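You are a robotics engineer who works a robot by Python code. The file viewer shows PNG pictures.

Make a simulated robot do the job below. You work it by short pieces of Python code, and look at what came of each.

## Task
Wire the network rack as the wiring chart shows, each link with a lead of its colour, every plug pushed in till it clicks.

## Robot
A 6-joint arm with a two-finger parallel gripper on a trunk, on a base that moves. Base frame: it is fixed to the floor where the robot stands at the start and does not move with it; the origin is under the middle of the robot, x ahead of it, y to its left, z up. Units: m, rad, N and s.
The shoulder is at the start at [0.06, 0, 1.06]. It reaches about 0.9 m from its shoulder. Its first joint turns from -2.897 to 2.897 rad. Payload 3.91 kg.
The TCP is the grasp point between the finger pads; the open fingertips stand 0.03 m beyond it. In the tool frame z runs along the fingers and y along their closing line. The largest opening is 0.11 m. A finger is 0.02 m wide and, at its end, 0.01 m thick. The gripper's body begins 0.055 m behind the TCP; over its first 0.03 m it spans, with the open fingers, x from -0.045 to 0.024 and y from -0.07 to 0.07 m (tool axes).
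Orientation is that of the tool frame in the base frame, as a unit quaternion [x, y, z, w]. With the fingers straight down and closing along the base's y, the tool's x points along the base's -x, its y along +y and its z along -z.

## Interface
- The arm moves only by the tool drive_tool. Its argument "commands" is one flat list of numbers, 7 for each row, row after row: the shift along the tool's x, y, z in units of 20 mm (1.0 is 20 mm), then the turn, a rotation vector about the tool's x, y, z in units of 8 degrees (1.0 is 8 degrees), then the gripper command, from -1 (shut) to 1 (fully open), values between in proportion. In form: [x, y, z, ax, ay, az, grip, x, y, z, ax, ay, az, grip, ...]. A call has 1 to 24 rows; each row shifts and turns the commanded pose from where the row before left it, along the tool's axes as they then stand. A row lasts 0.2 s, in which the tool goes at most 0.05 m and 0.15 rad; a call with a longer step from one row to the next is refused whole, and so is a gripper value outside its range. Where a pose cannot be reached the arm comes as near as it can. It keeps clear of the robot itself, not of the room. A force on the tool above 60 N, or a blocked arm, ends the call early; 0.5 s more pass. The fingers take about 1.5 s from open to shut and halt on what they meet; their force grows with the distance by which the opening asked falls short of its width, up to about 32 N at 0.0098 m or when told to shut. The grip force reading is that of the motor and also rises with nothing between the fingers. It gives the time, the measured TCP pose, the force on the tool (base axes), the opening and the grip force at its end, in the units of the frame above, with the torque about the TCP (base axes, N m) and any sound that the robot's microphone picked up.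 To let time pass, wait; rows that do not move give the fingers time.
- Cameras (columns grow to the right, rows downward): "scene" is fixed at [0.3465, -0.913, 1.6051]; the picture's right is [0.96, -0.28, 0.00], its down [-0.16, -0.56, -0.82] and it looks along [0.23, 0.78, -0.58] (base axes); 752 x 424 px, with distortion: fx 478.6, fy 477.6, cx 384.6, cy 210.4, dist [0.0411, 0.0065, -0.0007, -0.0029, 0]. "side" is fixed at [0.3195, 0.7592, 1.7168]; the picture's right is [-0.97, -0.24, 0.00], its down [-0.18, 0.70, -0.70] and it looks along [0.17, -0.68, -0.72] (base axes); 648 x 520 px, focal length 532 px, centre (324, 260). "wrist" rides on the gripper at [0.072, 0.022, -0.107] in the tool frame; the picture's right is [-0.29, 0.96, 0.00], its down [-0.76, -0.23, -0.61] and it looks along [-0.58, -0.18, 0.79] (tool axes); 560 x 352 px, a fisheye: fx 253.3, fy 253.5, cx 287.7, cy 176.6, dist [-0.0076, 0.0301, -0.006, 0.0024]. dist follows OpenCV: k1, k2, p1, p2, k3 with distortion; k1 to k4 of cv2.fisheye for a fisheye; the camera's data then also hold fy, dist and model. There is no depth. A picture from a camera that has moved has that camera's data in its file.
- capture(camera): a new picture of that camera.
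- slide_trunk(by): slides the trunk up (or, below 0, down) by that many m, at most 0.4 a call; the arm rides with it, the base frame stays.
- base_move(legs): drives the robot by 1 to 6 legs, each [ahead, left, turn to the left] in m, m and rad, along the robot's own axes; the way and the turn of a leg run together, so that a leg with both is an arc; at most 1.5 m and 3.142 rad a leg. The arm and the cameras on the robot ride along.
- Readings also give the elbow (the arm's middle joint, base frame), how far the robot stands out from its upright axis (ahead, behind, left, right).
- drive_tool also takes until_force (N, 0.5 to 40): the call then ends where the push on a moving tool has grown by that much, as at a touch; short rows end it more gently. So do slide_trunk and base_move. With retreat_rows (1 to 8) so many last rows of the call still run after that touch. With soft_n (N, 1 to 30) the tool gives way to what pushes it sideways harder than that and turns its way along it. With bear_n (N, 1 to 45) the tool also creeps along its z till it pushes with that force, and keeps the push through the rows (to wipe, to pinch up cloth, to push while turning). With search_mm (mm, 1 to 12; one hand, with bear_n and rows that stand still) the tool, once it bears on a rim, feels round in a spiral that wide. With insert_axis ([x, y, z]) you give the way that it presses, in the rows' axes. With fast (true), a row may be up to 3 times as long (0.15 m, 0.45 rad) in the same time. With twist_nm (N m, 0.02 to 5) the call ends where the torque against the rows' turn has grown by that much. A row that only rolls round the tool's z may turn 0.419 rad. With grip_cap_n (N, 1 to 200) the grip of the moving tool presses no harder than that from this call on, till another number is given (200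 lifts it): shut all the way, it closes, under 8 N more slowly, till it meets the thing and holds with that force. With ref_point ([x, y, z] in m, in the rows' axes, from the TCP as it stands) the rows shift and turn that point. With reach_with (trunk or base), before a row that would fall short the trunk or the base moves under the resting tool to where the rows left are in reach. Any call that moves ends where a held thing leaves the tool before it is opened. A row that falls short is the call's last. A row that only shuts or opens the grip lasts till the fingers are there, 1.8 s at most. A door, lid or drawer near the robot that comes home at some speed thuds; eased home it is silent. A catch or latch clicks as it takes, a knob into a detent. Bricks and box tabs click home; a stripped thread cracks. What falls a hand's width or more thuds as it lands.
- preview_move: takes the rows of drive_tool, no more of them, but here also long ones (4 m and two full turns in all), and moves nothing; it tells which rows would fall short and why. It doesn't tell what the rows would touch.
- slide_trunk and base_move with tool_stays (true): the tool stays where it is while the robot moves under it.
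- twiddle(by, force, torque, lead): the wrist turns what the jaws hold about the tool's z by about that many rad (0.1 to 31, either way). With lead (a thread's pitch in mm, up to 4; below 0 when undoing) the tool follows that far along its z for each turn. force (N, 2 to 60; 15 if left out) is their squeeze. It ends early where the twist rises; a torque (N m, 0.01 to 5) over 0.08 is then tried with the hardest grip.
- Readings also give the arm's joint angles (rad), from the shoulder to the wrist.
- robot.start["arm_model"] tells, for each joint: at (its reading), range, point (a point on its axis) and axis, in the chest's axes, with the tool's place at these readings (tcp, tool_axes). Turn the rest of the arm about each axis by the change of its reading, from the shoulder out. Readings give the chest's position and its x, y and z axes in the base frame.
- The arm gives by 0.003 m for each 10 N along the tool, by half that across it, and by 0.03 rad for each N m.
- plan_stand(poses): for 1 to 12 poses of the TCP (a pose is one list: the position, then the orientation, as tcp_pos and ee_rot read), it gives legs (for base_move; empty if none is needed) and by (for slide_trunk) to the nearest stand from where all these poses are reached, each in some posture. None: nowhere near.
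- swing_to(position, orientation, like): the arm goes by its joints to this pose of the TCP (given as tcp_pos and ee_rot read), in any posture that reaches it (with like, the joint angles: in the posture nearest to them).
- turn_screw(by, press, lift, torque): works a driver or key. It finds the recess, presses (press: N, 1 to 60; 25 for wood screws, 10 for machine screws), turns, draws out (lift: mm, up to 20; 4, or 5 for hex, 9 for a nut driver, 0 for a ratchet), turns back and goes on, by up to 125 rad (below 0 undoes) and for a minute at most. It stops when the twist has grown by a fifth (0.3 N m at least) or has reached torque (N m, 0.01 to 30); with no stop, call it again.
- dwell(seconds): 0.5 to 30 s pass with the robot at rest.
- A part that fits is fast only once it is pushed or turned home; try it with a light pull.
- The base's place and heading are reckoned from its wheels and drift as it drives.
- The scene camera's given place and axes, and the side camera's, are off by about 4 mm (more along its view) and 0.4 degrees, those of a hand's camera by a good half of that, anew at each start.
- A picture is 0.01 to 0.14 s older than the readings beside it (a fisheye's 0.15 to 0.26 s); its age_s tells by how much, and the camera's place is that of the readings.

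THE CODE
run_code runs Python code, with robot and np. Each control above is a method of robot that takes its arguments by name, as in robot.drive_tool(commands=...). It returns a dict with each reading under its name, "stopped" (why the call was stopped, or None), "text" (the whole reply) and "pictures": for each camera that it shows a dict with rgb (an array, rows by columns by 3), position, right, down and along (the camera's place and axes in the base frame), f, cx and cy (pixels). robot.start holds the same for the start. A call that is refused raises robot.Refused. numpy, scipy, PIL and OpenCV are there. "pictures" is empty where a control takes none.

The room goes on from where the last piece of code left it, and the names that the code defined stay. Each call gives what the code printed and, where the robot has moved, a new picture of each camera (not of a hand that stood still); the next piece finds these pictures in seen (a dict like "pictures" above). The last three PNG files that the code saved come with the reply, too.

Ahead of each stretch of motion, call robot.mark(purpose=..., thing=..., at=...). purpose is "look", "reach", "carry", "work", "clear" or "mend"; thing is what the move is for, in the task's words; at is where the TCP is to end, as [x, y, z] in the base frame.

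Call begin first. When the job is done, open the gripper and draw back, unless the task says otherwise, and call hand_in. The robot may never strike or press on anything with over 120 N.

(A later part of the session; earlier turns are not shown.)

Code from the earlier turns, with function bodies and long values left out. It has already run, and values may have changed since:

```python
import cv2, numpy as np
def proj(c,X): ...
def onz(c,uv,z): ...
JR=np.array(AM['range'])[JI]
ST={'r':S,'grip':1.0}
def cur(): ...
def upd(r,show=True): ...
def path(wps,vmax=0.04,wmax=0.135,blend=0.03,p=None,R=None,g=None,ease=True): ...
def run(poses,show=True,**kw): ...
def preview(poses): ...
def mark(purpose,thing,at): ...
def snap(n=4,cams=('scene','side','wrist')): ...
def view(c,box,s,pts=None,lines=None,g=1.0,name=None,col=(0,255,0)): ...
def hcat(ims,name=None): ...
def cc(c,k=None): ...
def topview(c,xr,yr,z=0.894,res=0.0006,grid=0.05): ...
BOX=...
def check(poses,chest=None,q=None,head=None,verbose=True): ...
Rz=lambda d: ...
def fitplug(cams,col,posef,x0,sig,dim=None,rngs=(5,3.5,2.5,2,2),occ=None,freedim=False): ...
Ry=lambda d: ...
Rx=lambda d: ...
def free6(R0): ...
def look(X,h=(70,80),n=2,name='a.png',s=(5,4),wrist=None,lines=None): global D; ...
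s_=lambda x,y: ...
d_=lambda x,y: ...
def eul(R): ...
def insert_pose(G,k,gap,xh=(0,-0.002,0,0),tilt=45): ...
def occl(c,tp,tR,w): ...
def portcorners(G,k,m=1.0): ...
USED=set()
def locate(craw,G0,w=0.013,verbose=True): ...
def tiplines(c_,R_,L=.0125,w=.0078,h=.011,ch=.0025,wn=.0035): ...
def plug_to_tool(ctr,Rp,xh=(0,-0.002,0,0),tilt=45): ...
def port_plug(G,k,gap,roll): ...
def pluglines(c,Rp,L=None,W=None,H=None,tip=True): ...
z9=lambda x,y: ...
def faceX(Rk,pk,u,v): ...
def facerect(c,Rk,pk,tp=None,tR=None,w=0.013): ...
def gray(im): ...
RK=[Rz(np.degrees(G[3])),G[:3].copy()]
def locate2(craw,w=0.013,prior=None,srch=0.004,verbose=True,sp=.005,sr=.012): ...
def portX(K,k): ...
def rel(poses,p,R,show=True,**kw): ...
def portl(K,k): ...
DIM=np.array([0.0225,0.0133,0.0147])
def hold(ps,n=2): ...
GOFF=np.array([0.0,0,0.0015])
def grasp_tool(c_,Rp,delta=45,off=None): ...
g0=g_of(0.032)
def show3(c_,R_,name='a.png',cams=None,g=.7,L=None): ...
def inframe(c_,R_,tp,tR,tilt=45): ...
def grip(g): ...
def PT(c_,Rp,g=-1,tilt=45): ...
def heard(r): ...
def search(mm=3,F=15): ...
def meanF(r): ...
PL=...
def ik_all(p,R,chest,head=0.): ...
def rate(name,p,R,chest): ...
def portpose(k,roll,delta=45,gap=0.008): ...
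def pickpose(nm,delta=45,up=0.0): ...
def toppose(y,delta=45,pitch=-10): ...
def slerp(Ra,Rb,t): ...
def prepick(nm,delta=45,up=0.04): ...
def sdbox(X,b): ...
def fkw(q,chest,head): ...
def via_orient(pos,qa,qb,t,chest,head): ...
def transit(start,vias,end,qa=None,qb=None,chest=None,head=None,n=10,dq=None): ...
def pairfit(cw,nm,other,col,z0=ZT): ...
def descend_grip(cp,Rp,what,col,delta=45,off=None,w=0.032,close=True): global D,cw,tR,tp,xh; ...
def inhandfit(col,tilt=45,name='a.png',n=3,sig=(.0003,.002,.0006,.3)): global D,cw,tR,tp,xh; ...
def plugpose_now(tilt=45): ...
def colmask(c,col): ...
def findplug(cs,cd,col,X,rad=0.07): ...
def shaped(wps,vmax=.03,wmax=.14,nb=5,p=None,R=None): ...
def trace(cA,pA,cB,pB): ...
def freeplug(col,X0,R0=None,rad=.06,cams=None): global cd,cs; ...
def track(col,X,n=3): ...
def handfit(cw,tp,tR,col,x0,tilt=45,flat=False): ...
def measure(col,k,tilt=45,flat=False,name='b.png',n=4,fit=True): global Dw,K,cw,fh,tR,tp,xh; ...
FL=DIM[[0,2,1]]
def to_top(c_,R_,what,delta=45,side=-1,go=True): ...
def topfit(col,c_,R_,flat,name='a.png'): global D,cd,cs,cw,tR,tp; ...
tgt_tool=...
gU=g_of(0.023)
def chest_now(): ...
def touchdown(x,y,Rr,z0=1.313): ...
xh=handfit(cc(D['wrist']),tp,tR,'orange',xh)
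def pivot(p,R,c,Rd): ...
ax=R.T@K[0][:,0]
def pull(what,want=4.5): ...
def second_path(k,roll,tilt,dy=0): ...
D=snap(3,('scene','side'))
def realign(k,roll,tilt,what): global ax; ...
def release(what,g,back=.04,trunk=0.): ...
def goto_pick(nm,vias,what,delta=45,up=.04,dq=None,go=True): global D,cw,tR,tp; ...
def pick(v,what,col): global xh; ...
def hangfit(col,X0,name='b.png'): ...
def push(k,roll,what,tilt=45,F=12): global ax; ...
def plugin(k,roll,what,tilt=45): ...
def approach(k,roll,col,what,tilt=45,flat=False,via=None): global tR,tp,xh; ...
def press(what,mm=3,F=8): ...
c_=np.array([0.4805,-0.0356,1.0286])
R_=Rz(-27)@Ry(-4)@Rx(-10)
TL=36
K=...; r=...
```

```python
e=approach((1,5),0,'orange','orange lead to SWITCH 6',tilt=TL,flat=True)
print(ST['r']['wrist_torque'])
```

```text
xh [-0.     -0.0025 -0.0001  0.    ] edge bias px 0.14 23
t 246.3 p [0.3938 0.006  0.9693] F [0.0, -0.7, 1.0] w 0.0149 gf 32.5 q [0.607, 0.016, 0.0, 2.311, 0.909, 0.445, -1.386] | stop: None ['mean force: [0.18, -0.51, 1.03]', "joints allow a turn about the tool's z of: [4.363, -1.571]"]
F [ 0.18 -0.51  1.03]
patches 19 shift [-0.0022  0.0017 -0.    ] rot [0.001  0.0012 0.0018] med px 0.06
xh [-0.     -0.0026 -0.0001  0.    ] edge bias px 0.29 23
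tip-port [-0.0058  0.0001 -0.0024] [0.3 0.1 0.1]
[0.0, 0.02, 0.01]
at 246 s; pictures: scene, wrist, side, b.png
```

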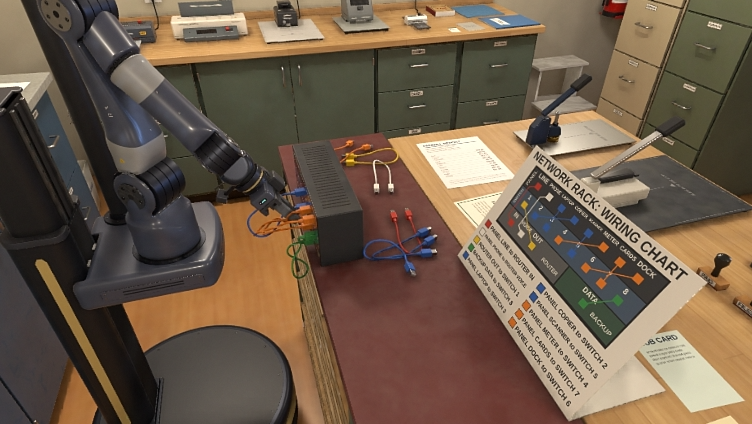

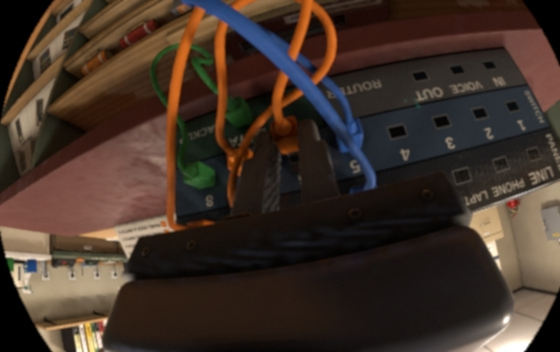

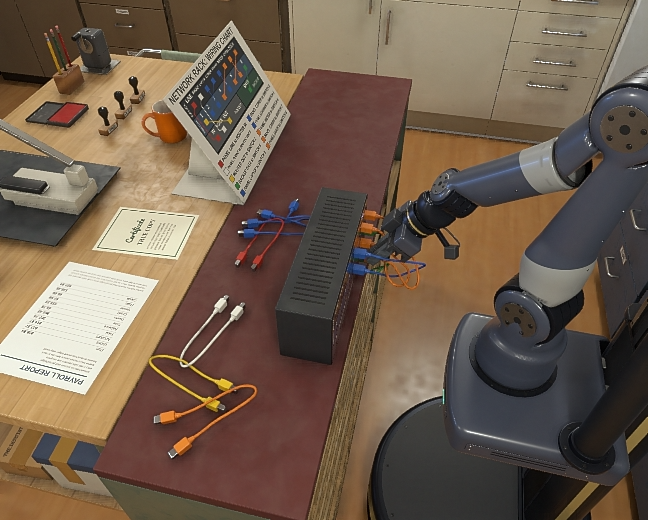

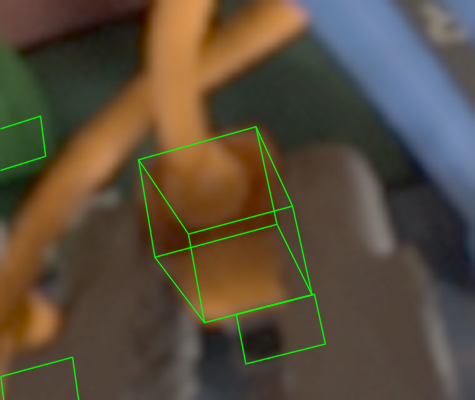

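```python
def plugin(k,roll,what,tilt=45):
    r,sh=push(k,roll,what,tilt)
    if not heard(r):
        if sh>0.011 and np.linalg.norm(r['contact_force'])<5: r=search()
        elif sh<0.004 and not r['stopped']: r=press(what)
        if not heard(r): print('NO SNAP');return False
    if pull(what)>2: USED.add(k);return True
    print('WEAK');return False
xh[3]=1.0
ok=plugin((1,5),0,'orange plug into SWITCH 6',tilt=TL);print(ok)
d=snap(6,('scene','side'));cs,cd=cc(d['scene']),cc(d['side'])
ims=[]
for uv in((167,417),(183,445)):
    X=onz(cd,uv,.8905)[0];yaw=8 if uv[0]<170 else 45
    for nm,dim in(('flat',FL),('tall',DIM)):
        x,o=fitplug([cd],'orange',lambda x:(np.array([x[0],x[1],.8905]),Rz(x[2])),[X[0],X[1],yaw+15],[.005,.005,15],dim=dim,rngs=(2.5,2.5,2,2));print(nm,x,round(o['med'],2))
    ims.append(view(cd,(uv[0]-18,uv[1]-18,uv[0]+18,uv[1]+18),11,g=.7));u=proj(cs,X)[0];ims.append(view(cs,(u[0]-12,u[1]-12,u[0]+12,u[1]+12),12,g=.7))
hcat(ims,'a.png');
```

```text
t 248.7 p [0.4097 0.0054 0.9716] F [5.7, 2.8, -1.2] w 0.0149 gf 32.5 q [0.574, 0.042, 0.0, 2.283, 0.944, 0.421, -1.391] | stop: stopped in row 9: the force on the tool changed by as much as was asked; the commanded pose now lies on the row's line, as far along as the tool got ["joints allow a turn about the tool's z of: [4.363, -1.571]", 'heard: snap', "stopped in row 9: the force on the tool changed by as much as was asked; the commanded pose now lies on the row's line, as far along as the tool got"]
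short of home 0.0018 [0.07, -0.08, 0.05]
pull 0.0012 F [ 7.23  3.46 -2.99] moved [-0.0003  0.     -0.0003] [] None
True
flat [ 0.6785  0.398  30.0075] 0.32
tall [ 0.6786  0.3979 26.8328] 0.29
flat [ 0.6341  0.4386 58.3585] 0.04
tall [ 0.6341  0.4386 58.608 ] 0.09
at 250 s; pictures: scene, wrist, side, a.png
```

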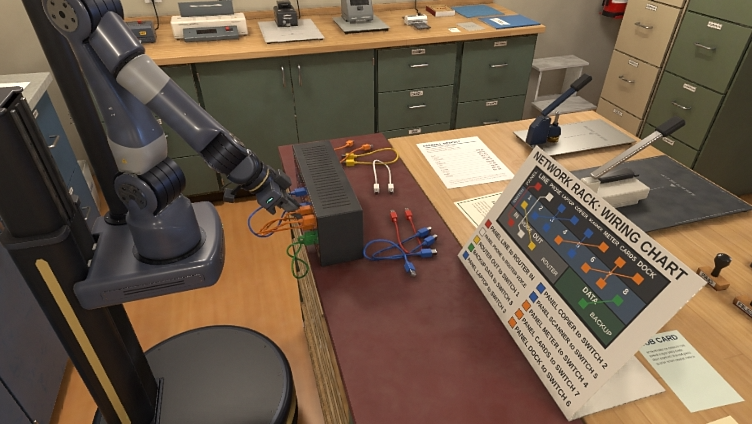

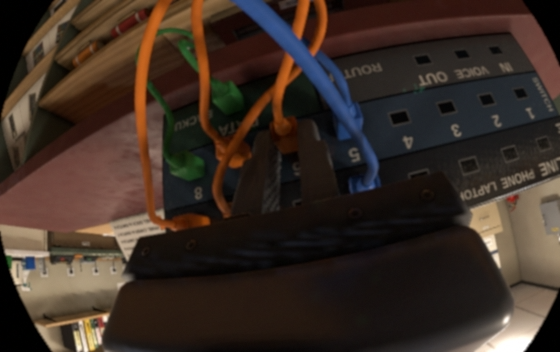

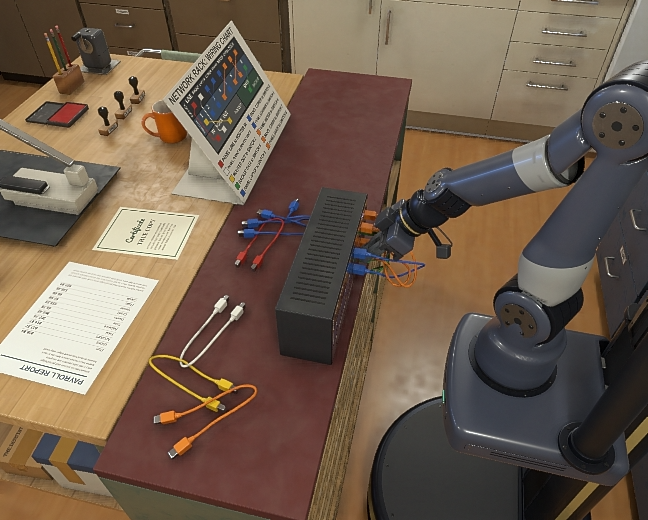

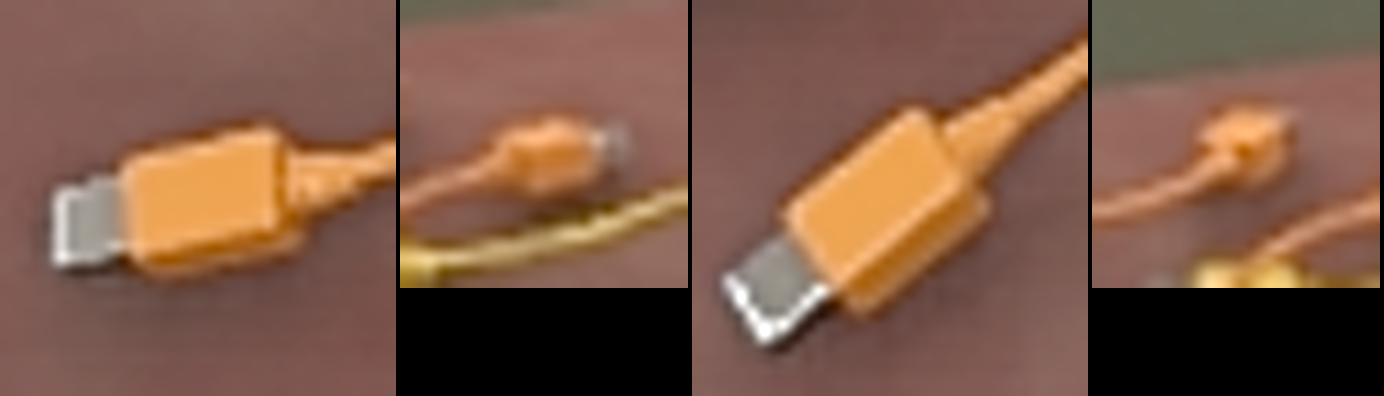

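```python
import inspect
names=['cur','upd','grip','run','rel','hold','path','shaped','check','preview','mark','rate','pickpose','prepick','portpose','toppose','transit','goto_pick','pairfit','pick','descend_grip','PT','plugpose_now','toolR','grasp_tool','tgt_tool','portX','locate2','handfit','measure','approach','plugin','push','search','press','pull','realign','heard','meanF','release','to_top','topfit','second_path','touchdown','track','hangfit','findplug','freeplug','fit6','fitplug','look','snap','cc','toolpose','view','hcat','vcat','show3','topview','onz','tri','proj']
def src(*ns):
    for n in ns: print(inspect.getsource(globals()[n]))
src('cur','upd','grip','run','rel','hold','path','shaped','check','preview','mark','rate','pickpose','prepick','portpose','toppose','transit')
```

```text
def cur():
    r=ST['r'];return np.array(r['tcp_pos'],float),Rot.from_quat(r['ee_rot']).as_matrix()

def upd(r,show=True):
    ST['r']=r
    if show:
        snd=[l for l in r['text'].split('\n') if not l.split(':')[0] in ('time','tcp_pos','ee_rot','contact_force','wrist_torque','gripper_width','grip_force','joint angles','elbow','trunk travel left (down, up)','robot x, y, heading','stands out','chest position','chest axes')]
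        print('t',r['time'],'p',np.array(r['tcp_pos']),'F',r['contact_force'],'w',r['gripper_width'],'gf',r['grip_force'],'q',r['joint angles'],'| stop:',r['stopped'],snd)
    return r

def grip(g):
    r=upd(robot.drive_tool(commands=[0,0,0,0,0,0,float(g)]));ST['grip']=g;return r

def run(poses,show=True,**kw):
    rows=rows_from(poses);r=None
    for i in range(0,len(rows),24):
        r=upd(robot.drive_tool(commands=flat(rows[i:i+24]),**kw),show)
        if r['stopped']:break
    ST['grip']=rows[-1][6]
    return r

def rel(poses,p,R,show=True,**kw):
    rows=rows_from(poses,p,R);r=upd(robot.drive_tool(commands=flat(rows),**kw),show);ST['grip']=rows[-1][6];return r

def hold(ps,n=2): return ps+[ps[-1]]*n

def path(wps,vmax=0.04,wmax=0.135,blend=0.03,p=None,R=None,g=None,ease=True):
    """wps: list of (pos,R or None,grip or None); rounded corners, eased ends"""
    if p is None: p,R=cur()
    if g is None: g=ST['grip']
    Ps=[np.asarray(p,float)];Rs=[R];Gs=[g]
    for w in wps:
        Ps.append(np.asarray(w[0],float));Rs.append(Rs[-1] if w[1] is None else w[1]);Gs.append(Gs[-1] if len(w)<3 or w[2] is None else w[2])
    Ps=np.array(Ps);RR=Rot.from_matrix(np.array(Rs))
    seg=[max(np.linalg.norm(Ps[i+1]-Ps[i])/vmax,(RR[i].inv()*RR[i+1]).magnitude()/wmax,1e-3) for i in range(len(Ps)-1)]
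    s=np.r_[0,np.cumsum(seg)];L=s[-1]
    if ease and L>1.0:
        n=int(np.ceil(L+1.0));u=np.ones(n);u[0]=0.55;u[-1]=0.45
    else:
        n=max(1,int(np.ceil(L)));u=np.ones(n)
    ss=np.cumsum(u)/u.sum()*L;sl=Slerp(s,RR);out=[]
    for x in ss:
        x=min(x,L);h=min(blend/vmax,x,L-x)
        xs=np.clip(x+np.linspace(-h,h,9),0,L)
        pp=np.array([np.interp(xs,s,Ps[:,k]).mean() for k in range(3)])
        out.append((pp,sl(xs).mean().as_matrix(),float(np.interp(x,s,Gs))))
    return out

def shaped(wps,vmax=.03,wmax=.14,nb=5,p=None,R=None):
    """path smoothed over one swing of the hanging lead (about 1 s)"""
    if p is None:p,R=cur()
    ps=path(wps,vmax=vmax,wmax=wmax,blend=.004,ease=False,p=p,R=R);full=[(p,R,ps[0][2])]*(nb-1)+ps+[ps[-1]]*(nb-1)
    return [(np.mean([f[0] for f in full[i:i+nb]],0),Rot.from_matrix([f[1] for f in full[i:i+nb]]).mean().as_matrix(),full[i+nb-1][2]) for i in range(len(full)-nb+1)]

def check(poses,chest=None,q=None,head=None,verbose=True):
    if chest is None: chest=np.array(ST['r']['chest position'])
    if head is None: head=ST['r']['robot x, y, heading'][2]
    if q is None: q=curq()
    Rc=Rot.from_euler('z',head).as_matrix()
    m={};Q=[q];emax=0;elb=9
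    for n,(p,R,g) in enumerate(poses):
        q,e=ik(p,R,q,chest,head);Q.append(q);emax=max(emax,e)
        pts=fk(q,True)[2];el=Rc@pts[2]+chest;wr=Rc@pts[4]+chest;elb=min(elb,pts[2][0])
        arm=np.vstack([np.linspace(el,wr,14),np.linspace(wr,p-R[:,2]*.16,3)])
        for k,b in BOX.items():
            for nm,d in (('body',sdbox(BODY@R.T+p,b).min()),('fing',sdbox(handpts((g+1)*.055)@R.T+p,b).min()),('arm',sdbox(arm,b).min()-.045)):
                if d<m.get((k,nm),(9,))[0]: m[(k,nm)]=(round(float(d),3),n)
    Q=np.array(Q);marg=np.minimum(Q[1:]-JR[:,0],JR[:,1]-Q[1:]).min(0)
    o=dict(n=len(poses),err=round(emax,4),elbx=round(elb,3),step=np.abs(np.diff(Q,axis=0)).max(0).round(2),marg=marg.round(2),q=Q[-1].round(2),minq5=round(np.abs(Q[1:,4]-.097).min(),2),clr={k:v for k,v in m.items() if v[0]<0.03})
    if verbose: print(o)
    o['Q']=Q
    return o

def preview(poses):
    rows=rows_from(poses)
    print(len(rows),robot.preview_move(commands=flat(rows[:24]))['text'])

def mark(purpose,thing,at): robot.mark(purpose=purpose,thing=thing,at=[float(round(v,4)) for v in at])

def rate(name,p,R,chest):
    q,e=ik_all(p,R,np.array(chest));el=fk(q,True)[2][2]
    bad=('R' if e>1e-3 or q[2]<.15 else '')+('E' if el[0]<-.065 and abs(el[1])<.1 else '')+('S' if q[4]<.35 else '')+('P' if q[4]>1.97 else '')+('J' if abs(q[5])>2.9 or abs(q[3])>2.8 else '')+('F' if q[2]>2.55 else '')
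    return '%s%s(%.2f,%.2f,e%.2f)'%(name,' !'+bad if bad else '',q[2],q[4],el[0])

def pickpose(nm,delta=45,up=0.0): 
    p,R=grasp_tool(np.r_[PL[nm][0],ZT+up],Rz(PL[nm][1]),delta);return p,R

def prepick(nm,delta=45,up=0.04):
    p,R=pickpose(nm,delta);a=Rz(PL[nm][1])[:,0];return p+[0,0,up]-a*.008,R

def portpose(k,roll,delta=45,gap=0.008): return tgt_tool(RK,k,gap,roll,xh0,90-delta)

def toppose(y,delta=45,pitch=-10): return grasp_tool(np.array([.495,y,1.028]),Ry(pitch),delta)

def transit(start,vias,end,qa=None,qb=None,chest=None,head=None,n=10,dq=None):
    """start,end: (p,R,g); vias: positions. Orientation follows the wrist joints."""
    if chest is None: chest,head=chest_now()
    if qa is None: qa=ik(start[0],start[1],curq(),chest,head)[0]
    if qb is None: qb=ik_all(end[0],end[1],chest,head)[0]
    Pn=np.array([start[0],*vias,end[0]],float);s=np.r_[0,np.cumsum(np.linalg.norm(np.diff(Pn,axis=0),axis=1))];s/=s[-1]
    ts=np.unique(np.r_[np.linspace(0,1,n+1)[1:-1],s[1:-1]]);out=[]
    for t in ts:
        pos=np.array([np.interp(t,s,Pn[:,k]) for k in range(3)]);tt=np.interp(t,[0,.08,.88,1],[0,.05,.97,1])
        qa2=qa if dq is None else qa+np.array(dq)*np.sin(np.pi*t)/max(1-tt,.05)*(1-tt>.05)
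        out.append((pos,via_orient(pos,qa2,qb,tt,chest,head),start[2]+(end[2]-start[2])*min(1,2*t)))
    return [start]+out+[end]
at 250 s; pictures: none, as the robot has not moved
```

```python
D=snap(4);cs,cd,cw=cc(D['scene']),cc(D['side']),cc(D['wrist'])
print(ST['r']['text'])
hcat([view(cs,(250,60,600,330),2.6,g=.8)],'a.png')
hcat([view(cd,(60,120,460,440),2.4,g=.8)],'b.png')
hcat([topview(D['side'],(.54,.95),(-.25,.52),res=.0008)],'c.png')
print(PL,xh,GOFF,USED)
```

```text
time: 249.6
tcp_pos: [0.4094, 0.0054, 0.9713]
ee_rot: [-0.008, 0.948, 0.001, 0.319]
contact_force: [7.9, 3.0, -3.2]
mean force: [7.23, 3.46, -2.99]
wrist_torque: [0.14, -0.06, 0.16]
gripper_width: 0.0149
grip_force: 33.1
joint angles: [0.579, 0.044, 0.0, 2.288, 0.977, 0.419, -1.426]
elbow: [0.0946, 0.1251, 1.3872]
joints allow a turn about the tool's z of: [4.363, -1.571]
trunk travel left (down, up): [-0.464, 0.126]
robot x, y, heading: [0.0522, 0.1171, 0.008]
stands out: [0.386, 0.296, 0.296, 0.296]
chest position: [0.0493, 0.1171, 1.0233]
chest axes: [[1.0, 0.0039, -0.0008], [-0.0039, 1.0, -0.0006], [0.0008, 0.0006, 1.0]]
{'blueA1': ((0.7236, -0.0477), -6.8), 'blueA2': ((0.7189, -0.0867), -6.8), 'blueB1': ((0.697, -0.1618), -64), 'blueB2': ((0.6617, -0.179), -64), 'o1': ((0.66, 0.448), 16), 'o2': ((0.671, 0.41), 16), 'o3': ((0.597, 0.048), -166), 'o4': ((0.587, 0.087), -166), 'o5': ((0.4679, 0.4212), 180), 'o6': ((0.4676, 0.4606), 180), 'red1': ((0.6493, 0.0175), 86), 'red2': ((0.688, 0.0147), 86), 'wh1': ((0.644, 0.162), -104.5), 'wh2': ((0.682, 0.152), -104.5), 'y1': ((0.6163, 0.358), 169.5), 'y2': ((0.6095, 0.319), 169.5), 'g1': ((0.5354, -0.1936), -138), 'g2': ((0.5619, -0.2232), -138)} [-0.     -0.0026 -0.0001  1.    ] [0.     0.     0.0015] {(0, 7), (0, 4), (1, 5), (1, 4), (0, 6), (1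, 7), (2, 6), (1, 6)}
at 250 s; pictures: a.png, b.png, c.png
```

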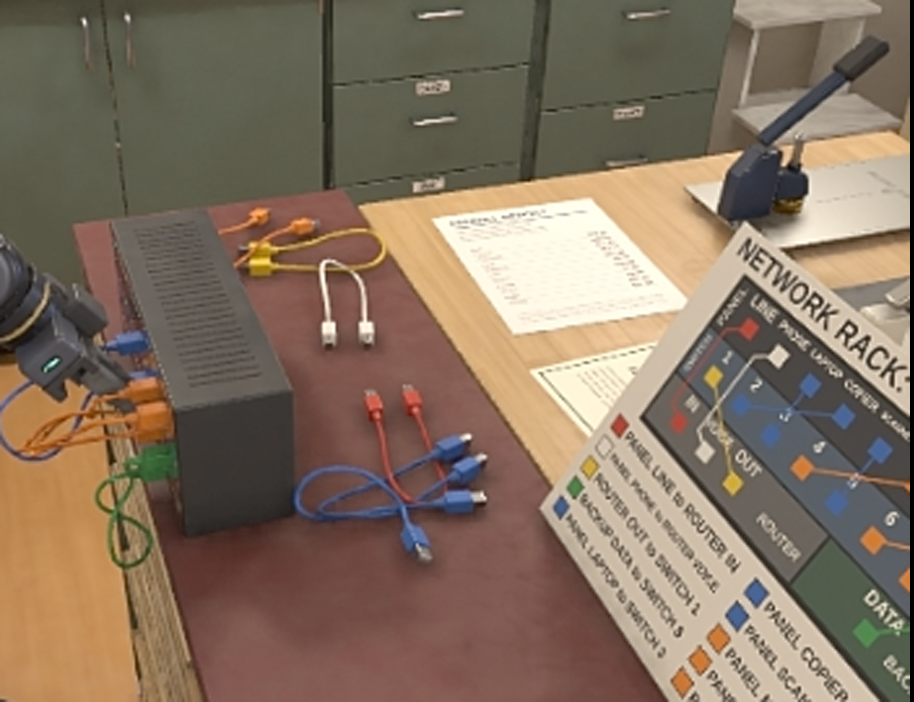

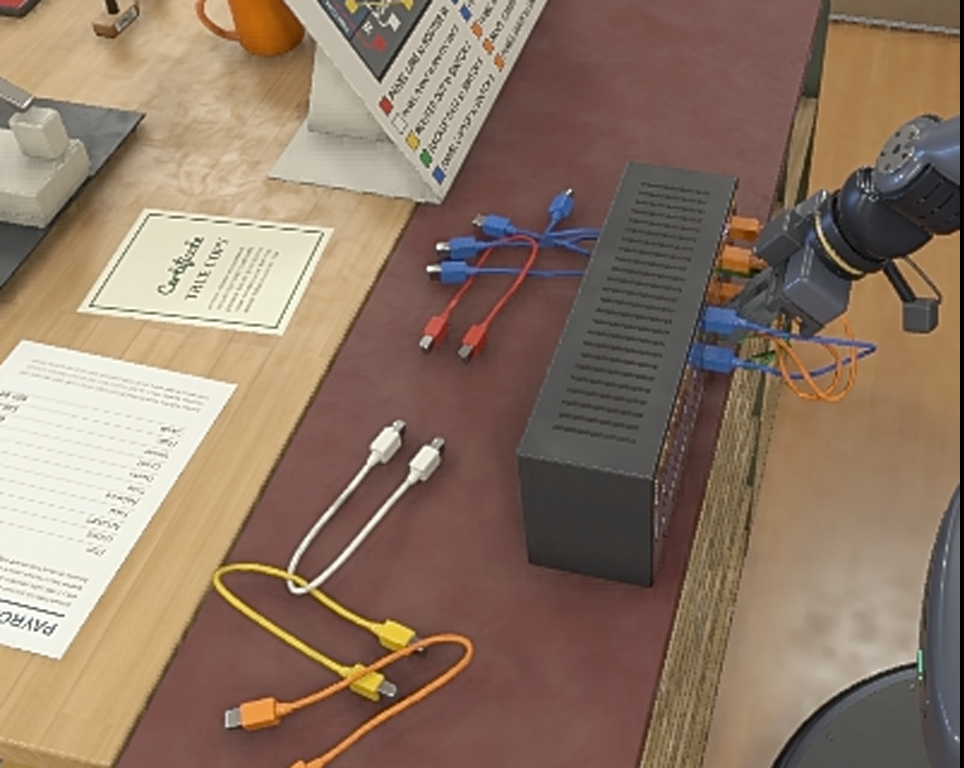

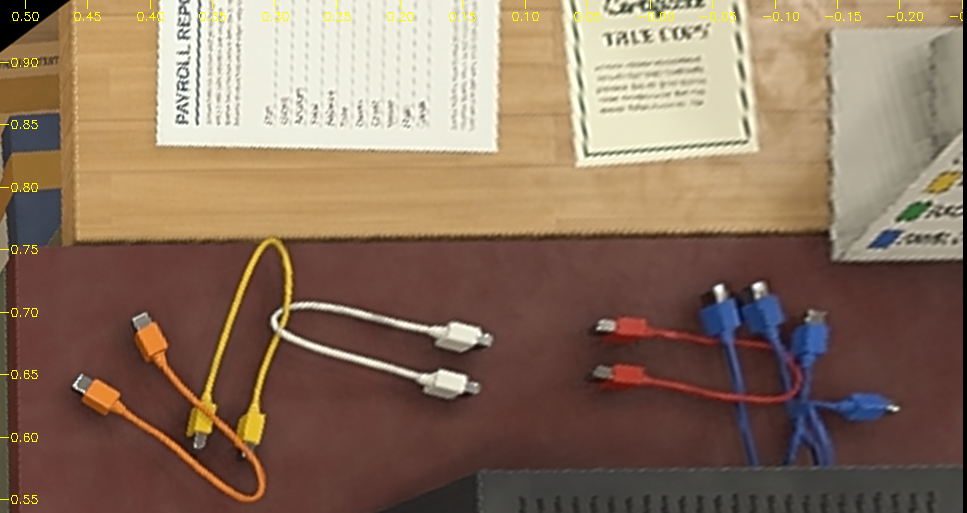

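```python
view(cw,(0,0,560,352),1.8,g=.7,name='b.png')
ims=[]
for nm,X,yaw in(('o1',(0.634,0.4386,0.888),58),('o2',(0.6785,0.398,0.889),28)):
    f6=free6(Rz(yaw));x,o=fitplug([cs,cd],'orange',f6,[*X,0,0,0],[.004,.004,.001,.05,.05,.2],dim=FL,rngs=(2.5,2,2));c_,R_=f6(x);print(nm,c_,eul(R_),o['med'],o['n'])
    for c in(cs,cd):
        u=proj(c,c_)[0];ims.append(view(c,(u[0]-18,u[1]-18,u[0]+18,u[1]+18),8,g=.8,lines=pluglines(c_,R_,*FL,tip=False)))
    PL[nm]=(tuple(c_[:2]),float(np.degrees(np.arctan2(R_[1,0],R_[0,0]))))
hcat(ims,'a.png');print(PL['o1'],PL['o2'],FL)
for cz in(.9,.96,1.023,1.09,1.14):
    ch=[.0493,.1171,cz]
    print(cz,[rate(nm+str(d),*pickpose(nm,d),ch) for nm in('o1','o2') for d in(45,54)],
      [rate('hov%d'%d,*grasp_tool(np.array([.58,.07,1.333]),np.eye(3),d),ch) for d in(45,54)],[rate('met%d'%d,*portpose((0,5),0,d),ch) for d in(45,54)],[rate('sw4_%d'%d,*portpose((1,3),0,d),ch) for d in(45,54)],rate('sw4r',*portpose((1,3),-90,45),ch))
```

```text
o1 [0.6337 0.4389 0.8913] [58.5 -0.  -0.5] 0.04421176957170593 [10, 29]
o2 [0.6773 0.3986 0.8926] [ 22.8   6.6 -14.1] 0.049258403968247454 [8, 27]
((np.float64(0.6336847534876482), np.float64(0.43889905437111976)), 58.45024433079616) ((np.float64(0.6773198062225613), np.float64(0.39863657363569593)), 22.835692885759247) [0.0225 0.0147 0.0133]
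0.9 ['o145(1.39,0.63,e0.22)', 'o154(1.27,0.77,e0.23)', 'o245(1.41,0.37,e0.21)', 'o254(1.27,0.63,e0.23)'] ['hov45(0.39,1.68,e0.13)', 'hov54 !RP(0.03,2.00,e0.20)'] ['met45(2.06,0.89,e-0.06)', 'met54(1.95,0.99,e-0.05)'] ['sw4_45 !E(2.24,0.61,e-0.11)', 'sw4_54 !E(2.13,0.77,e-0.09)'] sw4r(2.43,1.56,e0.10)
0.96 ['o145(1.46,0.53,e0.25)', 'o154(1.34,0.64,e0.25)', 'o245 !S(1.47,0.22,e0.24)', 'o254(1.34,0.48,e0.25)'] ['hov45(0.80,1.43,e0.08)', 'hov54(0.55,1.69,e0.13)'] ['met45(2.20,0.72,e-0.04)', 'met54(2.10,0.80,e-0.03)'] ['sw4_45 !E(2.38,0.38,e-0.08)', 'sw4_54(2.27,0.55,e-0.06)'] sw4r(2.44,1.57,e0.18)
1.023 ['o145(1.49,0.46,e0.28)', 'o154(1.39,0.53,e0.28)', 'o245 !RSJ(1.51,0.10,e0.27)', 'o254 !S(1.39,0.33,e0.27)'] ['hov45(1.09,1.22,e0.05)', 'hov54(0.90,1.46,e0.09)'] ['met45(2.33,0.55,e0.00)', 'met54(2.24,0.59,e0.00)'] ['sw4_45 !S(2.50,0.21,e0.00)', 'sw4_54 !S(2.39,0.27,e-0.00)'] sw4r(2.40,1.58,e0.25)
1.09 ['o145(1.49,0.43,e0.31)', 'o154(1.40,0.43,e0.31)', 'o245 !S(1.51,0.10,e0.30)', 'o254 !S(1.40,0.19,e0.30)'] ['hov45(1.33,1.02,e0.03)', 'hov54(1.18,1.24,e0.07)'] ['met45(2.43,0.49,e0.08)', 'met54(2.34,0.39,e0.06)'] ['sw4_45 !JF(2.57,0.55,e0.14)', 'sw4_54 !S(2.48,0.22,e0.11)'] sw4r(2.30,1.58,e0.30)
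1.14 ['o145(1.46,0.43,e0.34)', 'o154(1.39,0.38,e0.33)', 'o245 !SJ(1.48,0.18,e0.33)', 'o254 !S(1.39,0.10,e0.32)'] ['hov45(1.49,0.87,e0.03)', 'hov54(1.34,1.09,e0.06)'] ['met45(2.46,0.60,e0.15)', 'met54(2.39,0.36,e0.13)'] ['sw4_45 !JF(2.57,0.88,e0.26)', 'sw4_54 !J(2.50,0.50,e0.21)'] sw4r(2.19,1.58,e0.31)
at 250 s; pictures: b.png, a.png
```

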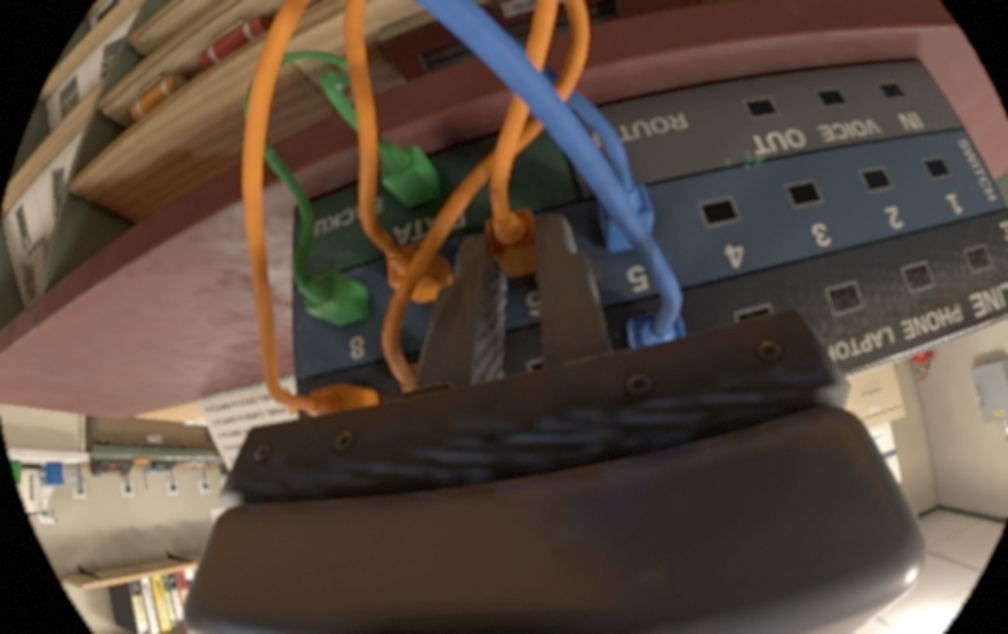

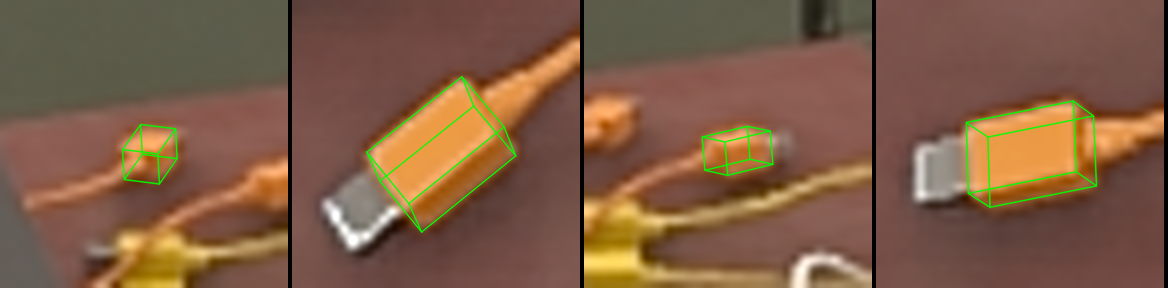

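```python
PL['blueA1']=((0.695,-0.058),10);PL['blueA2']=((0.697,-0.09),10)
def okset(f,bx,by,zs=np.arange(.80,1.15,.03)):
    s=''
    for z in zs:
        t=rate('',*f,[bx,by,z]);s+='.' if '!' in t else 'o'
    return s
T={'o1':pickpose('o1'),'hovU':grasp_tool(np.array([.58,.075,1.333]),np.eye(3),45),'METER':portpose((0,5),0,45),'top.075':toppose(.075),'SW4u':portpose((1,3),0,50),'SW4r':portpose((1,3),-90,45),
'y1':pickpose('y1'),'y2':pickpose('y2'),'hov-':grasp_tool(np.array([.58,.15,1.333]),Rx(-90),45),'hov+':grasp_tool(np.array([.58,.15,1.333]),Rx(90),45),'SW1-':portpose((1,0),-90,45),'SW1+':portpose((1,0),90,45),'top.12':toppose(.12,50),'OUT':portpose((2,2),0,54),
'wh1':pickpose('wh1'),'wh2':pickpose('wh2'),'PH-':portpose((0,1),-90,45),'PH+':portpose((0,1),90,45),'top.16':toppose(.16,45),'VOICE':portpose((2,1),0,45),'red1':pickpose('red1'),'red2':pickpose('red2'),'LINE-':portpose((0,0),-90,45),'top.19':toppose(.19),'IN':portpose((2,0),0,45)}
import time;t0=time.time()
stands=[(.05,.117),(.05,0.0),(.05,-.05),(.06,.33),(.06,.40)]
print('      ',np.arange(.80,1.15,.03).round(2),stands)
for k,f in T.items(): print('%8s'%k,*[okset(f,*s) for s in stands])
print(time.time()-t0)
```

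```text
[0.8  0.83 0.86 0.89 0.92 0.95 0.98 1.01 1.04 1.07 1.1  1.13] [(0.05, 0.117), (0.05, 0.0), (0.05, -0.05), (0.06, 0.33), (0.06, 0.4)]
      o1 oooooooooooo ooooooooo... oooooooo.... oooooooooooo oooooooooooo
    hovU ...ooooooooo ...ooooooooo ...ooooooooo .....ooooooo ......oooooo
   METER oooooooooooo ............ .......o..o. oooooooooooo oooooooooooo
 top.075 ....o.....o. ooooooo..ooo oooooooooooo oooooooooooo oooooooooooo
    SW4u ......o..... .....ooo..o. oooooooooooo oooooooooooo oooooooooooo
    SW4r oooooooooooo oooooooooooo oooooooooooo ............ ............
      y1 ............ ............ ............ ............ ............
      y2 ............ ............ ............ ............ ............
    hov- oooooooooooo oooooooooooo .ooooooooooo oooooooooooo oooooooooooo
    hov+ oooooooooooo oooooooooooo oooooooooooo .ooooooooooo ...ooooooooo
    SW1- oooooooooooo oooooooooooo .ooooooooooo .oo.....oooo .oo.........
    SW1+ oooooooooooo .oo....oo... ooo......... oooooooooooo .ooooooooooo
  top.12 ....oo...... oooooooooooo oooooooooooo oooooooooooo oooooooooooo
     OUT .....o...... oooooooo.oo. ooooooooooo. oooooooooooo oooooooooooo
     wh1 ..oooooooooo ......oooooo ..........oo oooooooooooo oooooooooooo
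     wh2 ...ooooooooo .........ooo ............ oooooooooooo oooooooooooo
     PH- oooooooooooo oooooooooooo oooooooooooo ...o........ .o..........
     PH+ oooooooooooo ...oo....ooo ..ooo....o.. .ooooooooooo ....oooooooo
  top.16 ....oo....o. oooooooooooo oooooooooooo oooooooooooo oooooooooooo
   VOICE ............ oooooooooo.. ooooooooooo. oooooooooo.. oooooooooooo
    red1 oooooooooooo oooooooooooo oooooooooooo ............ ............
    red2 oooooooooooo oooooooooooo oooooooooooo ............ ............
   LINE- oooooooooooo oooooooooooo ..oooooooooo ...o......oo ...o........
  top.19 ooooooo..ooo oooooooooooo oooooooooooo oooooooooooo oooooooooooo
      IN ....oo.oo... oooooooooo.. oooooooooooo ooooooooo... ooooooooooo.
95.01509165763855
at 250 s; pictures: none, as the robot has not moved
```

```python
for st in((.06,.33),(.08,.33),(.095,.33),(.08,.28),(.08,.38)):
    for cz in(1.08,1.145):
        print(st,cz,[rate(nm+'_'+str(d),*pickpose(nm,d),[*st,cz]) for nm in('y1','y2') for d in(45,50,55)])
for st in((.08,.33),(.095,.33)):
  for k in('o1','hovU','METER','top.075','SW4u','SW4r','SW1+','OUT','wh1','wh2','PH+','VOICE'):print(st,'%8s'%k,okset(T[k],*st,zs=np.arange(.84,1.15,.06)),rate('',*T[k],[*st,1.02]))
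print(JR,BOX)
```

```text
(0.06, 0.33) 1.08 ['y1_45 !PJ(0.53,2.03,e0.41)', 'y1_50 !J(0.64,1.91,e0.40)', 'y1_55 !J(0.75,1.78,e0.39)', 'y2_45 !PJ(0.57,2.02,e0.41)', 'y2_50 !J(0.68,1.89,e0.40)', 'y2_55 !J(0.79,1.77,e0.39)']
(0.06, 0.33) 1.145 ['y1_45 !J(0.48,1.96,e0.42)', 'y1_50 !J(0.61,1.82,e0.41)', 'y1_55 !J(0.73,1.69,e0.40)', 'y2_45 !J(0.52,1.94,e0.42)', 'y2_50 !J(0.65,1.81,e0.41)', 'y2_55 !J(0.77,1.68,e0.40)']
(0.08, 0.33) 1.08 ['y1_45 !J(0.68,1.95,e0.40)', 'y1_50 !J(0.78,1.84,e0.39)', 'y1_55 !J(0.87,1.72,e0.38)', 'y2_45 !J(0.71,1.94,e0.40)', 'y2_50 !J(0.81,1.82,e0.39)', 'y2_55 !J(0.91,1.71,e0.38)']
(0.08, 0.33) 1.145 ['y1_45 !J(0.64,1.87,e0.41)', 'y1_50 !J(0.75,1.75,e0.41)', 'y1_55 !J(0.85,1.62,e0.40)', 'y2_45 !J(0.67,1.86,e0.41)', 'y2_50 !J(0.78,1.73,e0.40)', 'y2_55 !J(0.89,1.61,e0.40)']
(0.095, 0.33) 1.08 ['y1_45 !J(0.78,1.90,e0.39)', 'y1_50 !J(0.87,1.79,e0.38)', 'y1_55 !J(0.96,1.68,e0.37)', 'y2_45 !J(0.81,1.89,e0.39)', 'y2_50 !J(0.90,1.78,e0.38)', 'y2_55 !J(0.99,1.67,e0.37)']
(0.095, 0.33) 1.145 ['y1_45 !J(0.74,1.82,e0.41)', 'y1_50 !J(0.84,1.70,e0.40)', 'y1_55 !J(0.94,1.58,e0.39)', 'y2_45 !J(0.77,1.81,e0.41)', 'y2_50 !J(0.87,1.68,e0.40)', 'y2_55 !J(0.97,1.56,e0.39)']
(0.08, 0.28) 1.08 ['y1_45(0.66,1.95,e0.40)', 'y1_50(0.76,1.83,e0.39)', 'y1_55(0.86,1.72,e0.38)', 'y2_45 !J(0.72,1.93,e0.40)', 'y2_50 !J(0.82,1.81,e0.39)', 'y2_55 !J(0.91,1.70,e0.38)']
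(0.08, 0.28) 1.145 ['y1_45(0.62,1.87,e0.41)', 'y1_50 !J(0.74,1.75,e0.41)', 'y1_55 !J(0.84,1.62,e0.40)', 'y2_45 !J(0.68,1.85,e0.41)', 'y2_50 !J(0.79,1.72,e0.40)', 'y2_55 !J(0.89,1.60,e0.40)']
(0.08, 0.38) 1.08 ['y1_45 !J(0.66,1.97,e0.40)', 'y1_50 !J(0.76,1.85,e0.39)', 'y1_55 !J(0.86,1.73,e0.38)', 'y2_45 !J(0.68,1.96,e0.40)', 'y2_50 !J(0.78,1.84,e0.39)', 'y2_55 !J(0.88,1.73,e0.38)']
(0.08, 0.38) 1.145 ['y1_45 !J(0.62,1.89,e0.41)', 'y1_50 !J(0.74,1.76,e0.41)', 'y1_55 !J(0.84,1.64,e0.40)', 'y2_45 !J(0.64,1.88,e0.41)', 'y2_50 !J(0.75,1.76,e0.40)', 'y2_55 !J(0.86,1.63,e0.39)']
(0.08, 0.33)       o1 oooooo (1.73,0.74,e0.26)
(0.08, 0.33)     hovU ..oooo (0.87,1.41,e0.10)
(0.08, 0.33)    METER oooooo (1.86,0.95,e0.09)
(0.08, 0.33)  top.075 oooooo (1.98,0.81,e0.08)
(0.08, 0.33)     SW4u oooooo (2.10,0.76,e0.08)
(0.08, 0.33)     SW4r ......  !J(2.54,1.96,e0.28)
(0.08, 0.33)     SW1+ oooooo (1.99,1.69,e0.14)
(0.08, 0.33)      OUT oooooo (2.21,0.60,e0.10)
(0.08, 0.33)      wh1 oooooo (1.19,1.34,e0.34)
(0.08, 0.33)      wh2 oooooo (1.00,1.39,e0.36)
(0.08, 0.33)      PH+ .ooooo (1.90,1.79,e0.13)
(0.08, 0.33)    VOICE ooooo. (2.37,0.66,e0.10)
(0.095, 0.33)       o1 oooooo (1.78,0.73,e0.25)
(0.095, 0.33)     hovU ..oooo (0.91,1.42,e0.09)
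(0.095, 0.33)    METER oooooo (1.88,0.98,e0.08)
(0.095, 0.33)  top.075 oooooo (2.00,0.84,e0.08)
(0.095, 0.33)     SW4u oooooo (2.12,0.79,e0.08)
(0.095, 0.33)     SW4r ......  !PJF(2.57,2.03,e0.27)
(0.095, 0.33)     SW1+ oooooo (2.01,1.70,e0.13)
(0.095, 0.33)      OUT ooooo. (2.24,0.62,e0.09)
(0.095, 0.33)      wh1 oooooo (1.25,1.31,e0.33)
(0.095, 0.33)      wh2 oooooo (1.08,1.37,e0.35)
(0.095, 0.33)      PH+ .ooooo (1.91,1.80,e0.12)
(0.095, 0.33)    VOICE oooo.. (2.39,0.69,e0.09)
[[-2.8623  2.8623]
 [-1.4661  2.0595]
 [ 0.0349  2.6529]
 [-2.8623  2.8623]
 [-2.0071  2.0071]
 [-3.002   3.002 ]] {'rack': ((0.44, -0.105, 0.883), (0.539, 0.228, 1.017)), 'table': ((0.413, -0.9, 0), (1.6, 0.505, 0.882)), 'chart': 'chart'}
at 250 s; pictures: none, as the robot has not moved
```

```python
for st in((.085,.27),(.085,.24)):
  for k in('o1','hovU','METER','top.075','SW4u','SW4r','y1','y2','SW1+','SW1-','top.12','OUT','wh1','wh2','PH+','PH-','top.16','VOICE'):print(st,'%8s'%k,okset(T[k],*st,zs=np.arange(.84,1.15,.06)),rate('',*T[k],[*st,1.02]),ik_all(*T[k],np.array([*st,1.14]))[0].round(2) if k[0]=='y' else '')
```

```text
(0.085, 0.27)       o1 oooooo (1.75,0.64,e0.26) 
(0.085, 0.27)     hovU .ooooo (1.01,1.35,e0.07) 
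(0.085, 0.27)    METER oooooo (2.04,0.90,e0.07) 
(0.085, 0.27)  top.075 oooooo (2.13,0.72,e0.06) 
(0.085, 0.27)     SW4u oooooo (2.26,0.69,e0.06) 
(0.085, 0.27)     SW4r ......  !PF(2.62,2.08,e0.36) 
(0.085, 0.27)       y1 ....oo  !P(0.69,2.02,e0.38) [-0.09  1.39  0.66  0.2   1.86 -2.89]
(0.085, 0.27)       y2 ......  !PJ(0.75,2.00,e0.38) [-0.03  1.36  0.72  0.16  1.83 -2.95]
(0.085, 0.27)     SW1+ oooooo (2.17,1.62,e0.16) 
(0.085, 0.27)     SW1- o..ooo (2.55,1.59,e0.27) 
(0.085, 0.27)   top.12 oooooo (2.16,0.60,e0.03) 
(0.085, 0.27)      OUT ooooo. (2.36,0.51,e0.08) 
(0.085, 0.27)      wh1 oooooo (1.20,1.40,e0.33) 
(0.085, 0.27)      wh2 oooooo (1.02,1.45,e0.35) 
(0.085, 0.27)      PH+ oooooo (2.09,1.72,e0.13) 
(0.085, 0.27)      PH- .....o  !RF(2.65,1.65,e0.26) 
(0.085, 0.27)   top.16 oooooo (2.28,0.50,e0.00) 
(0.085, 0.27)    VOICE oooo.o (2.52,0.59,e0.08) 
(0.085, 0.24)       o1 oooooo (1.73,0.60,e0.26) 
(0.085, 0.24)     hovU .ooooo (1.06,1.32,e0.06) 
(0.085, 0.24)    METER oooooo (2.12,0.87,e0.06) 
(0.085, 0.24)  top.075 oooooo (2.19,0.65,e0.04) 
(0.085, 0.24)     SW4u ooooo. (2.33,0.64,e0.05) 
(0.085, 0.24)     SW4r ......  !PF(2.63,1.98,e0.38) 
(0.085, 0.24)       y1 ....oo  !P(0.67,2.03,e0.38) [-0.14  1.4   0.63  0.23  1.86 -2.84]
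(0.085, 0.24)       y2 ....o.  !P(0.74,2.00,e0.38) [-0.08  1.37  0.71  0.19  1.83 -2.9 ]
(0.085, 0.24)     SW1+ oooooo (2.25,1.58,e0.17) 
(0.085, 0.24)     SW1- oooooo (2.49,1.54,e0.23) 
(0.085, 0.24)   top.12 oooooo (2.21,0.52,e0.01) 
(0.085, 0.24)      OUT ooooo. (2.43,0.45,e0.07) 
(0.085, 0.24)      wh1 oooooo (1.18,1.44,e0.33) 
(0.085, 0.24)      wh2 oooooo (1.01,1.49,e0.35) 
(0.085, 0.24)      PH+ oooooo (2.18,1.68,e0.14) 
(0.085, 0.24)      PH- oo..oo  !F(2.61,1.59,e0.23) 
(0.085, 0.24)   top.16 ..ooo. (2.31,0.39,e-0.02) 
(0.085, 0.24)    VOICE ooo...  !F(2.58,0.53,e0.07)
at 250 s; pictures: none, as the robot has not moved
```

```python
p,R=cur();e=p-R[:,2]*.024
mark('clear','orange lead DOCK to switch 6',(0.388,p[1],1.09));grip(gU)
ps=path([(e,R,gU),((0.388,p[1],1.04),R,gU),((0.39,p[1]+.003,1.09),R@Ry(0),g0)],vmax=.03,blend=.012);o=check(ps)
r=run(ps)
if not r['stopped'] and np.linalg.norm(r['contact_force'])<4:
    mark('reach','orange lead METER to switch 4',pickpose('o1')[0])
    r=upd(robot.base_move(legs=[[0.03,0.143,-0.004]]));print(r['robot x, y, heading'],r['chest position'])
D=snap(2);hcat([D['scene']['rgb'],D['side']['rgb']],'a.png')
```

```text
t 251.1 p [0.4095 0.0058 0.9711] F [0.0, -0.4, -0.2] w 0.023 gf 0.0 q [0.572, 0.045, 0.0, 2.288, 0.977, 0.412, -1.421] | stop: None ['mean force: [0.09, -0.11, 0.08]', "joints allow a turn about the tool's z of: [4.363, -1.571]"]
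{'n': 6, 'err': np.float64(0.0), 'elbx': np.float64(-0.043), 'step': array([0.03, 0.09, 0.06, 0.13, 0.09, 0.14]), 'marg': array([2.23, 1.19, 0.36, 1.98, 1.18, 1.66]), 'q': array([ 0.62, -0.27,  2.09,  0.5 ,  0.83, -0.88]), 'minq5': np.float64(0.36), 'clr': {('rack', 'fing'): (0.012, 0)}}
t 252.4 p [0.3841 0.0051 1.0462] F [-0.6, 0.4, -0.1] w 0.0255 gf 0.1 q [0.648, -0.213, 0.0, 2.197, 0.595, 0.712, -1.028] | stop: None ["out of reach, approached as far as the arm can: row 4 (row 4: the arm would meet the robot's body; short by 0.01 m and 0.0 rad)", "joints allow a turn about the tool's z of: [4.014, -1.92]"]
t 253.8 p [0.412  0.1463 1.0452] F [-0.1, -0.8, -0.1] w 0.0255 gf 0.2 q [0.648, -0.213, 0.0, 2.197, 0.597, 0.712, -1.03] | stop: None []
[0.0751, 0.2585, 0.004] [0.0777, 0.2578, 1.023]
at 254 s; pictures: scene, wrist, side, a.png
```

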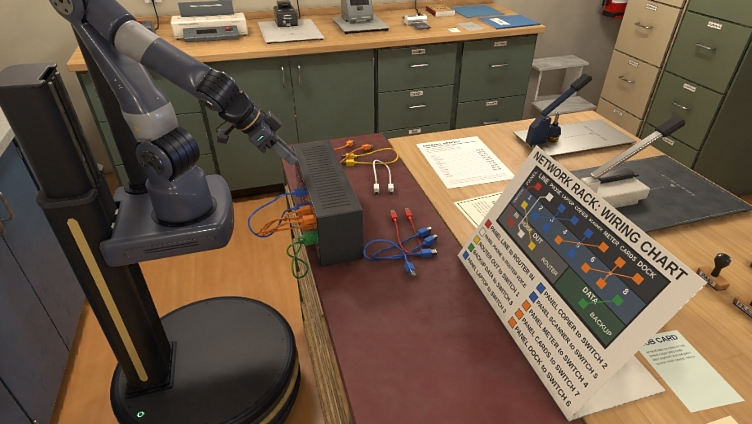

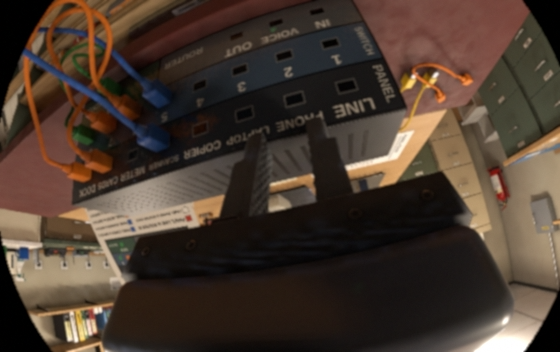

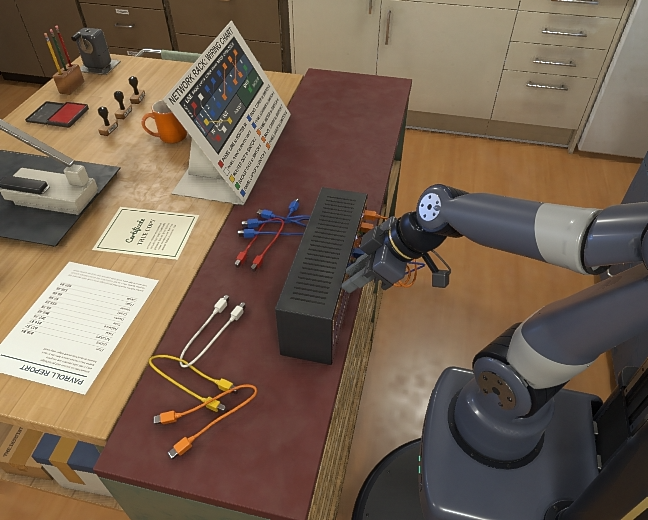

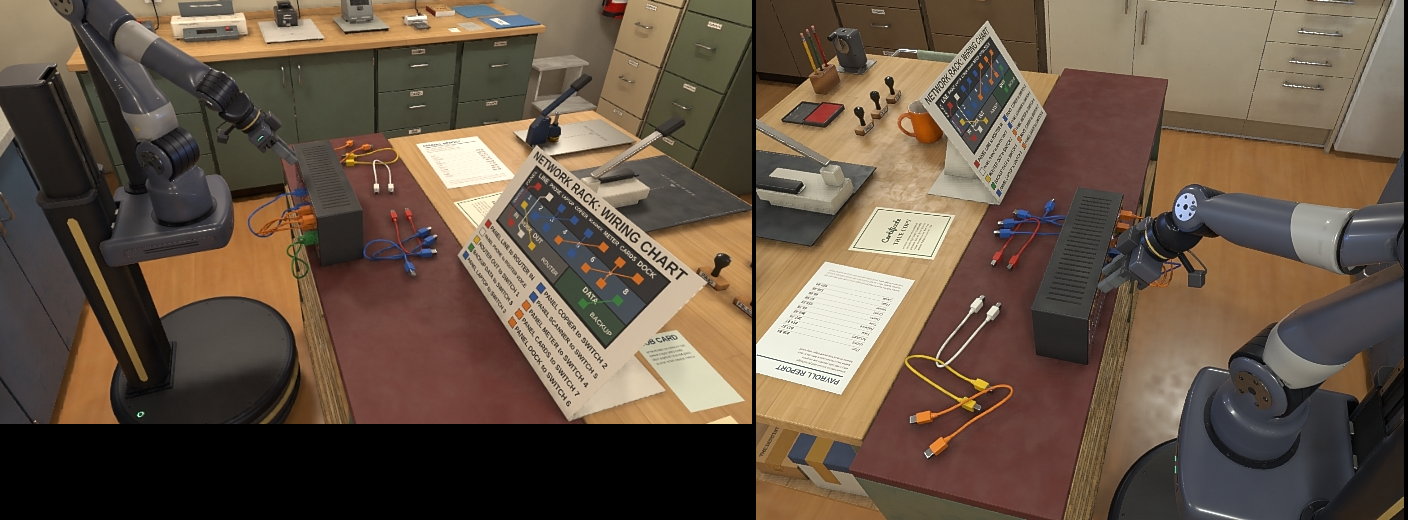

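```python
ok=goto_pick('o1',[(0.44,0.19,1.075),(0.52,0.30,1.05)],'orange lead METER to switch 4',delta=45,go=False)
p,R=cur();pp,Rg=prepick('o1',45,.04)
ps=path(transit((p,R,ST['grip']),[(0.44,0.19,1.075),(0.52,0.30,1.05)],(pp,Rg,g0))[1:],blend=.03,vmax=.045,wmax=.145);preview(ps)
```

```text
{'n': 10, 'err': np.float64(0.0), 'elbx': np.float64(-0.041), 'step': array([0.1 , 0.13, 0.09, 0.08, 0.01, 0.11]), 'marg': array([2.27, 1.23, 0.46, 1.7 , 1.3 , 1.17]), 'q': array([-0.08,  0.59,  1.72,  1.16,  0.67, -1.84]), 'minq5': np.float64(0.57), 'clr': {('rack', 'body'): (0.011, 6), ('rack', 'fing'): (0.011, 0)}}
at grasp [-0.09  0.68  1.72  1.29  0.63 -1.98] {('table', 'body'): (0.027, 0), ('table', 'fing'): (0.0, 0)} 0.0
NOT RUN
10 would fall short: row 1, 2 (row 1: the arm would meet the robot's body; short by 0.017 m and 0.07 rad; another posture of the arm reaches the last pose; with reach_with the robot looks for a place from which the rows are in reach)
at 254 s; pictures: scene, wrist, side
```

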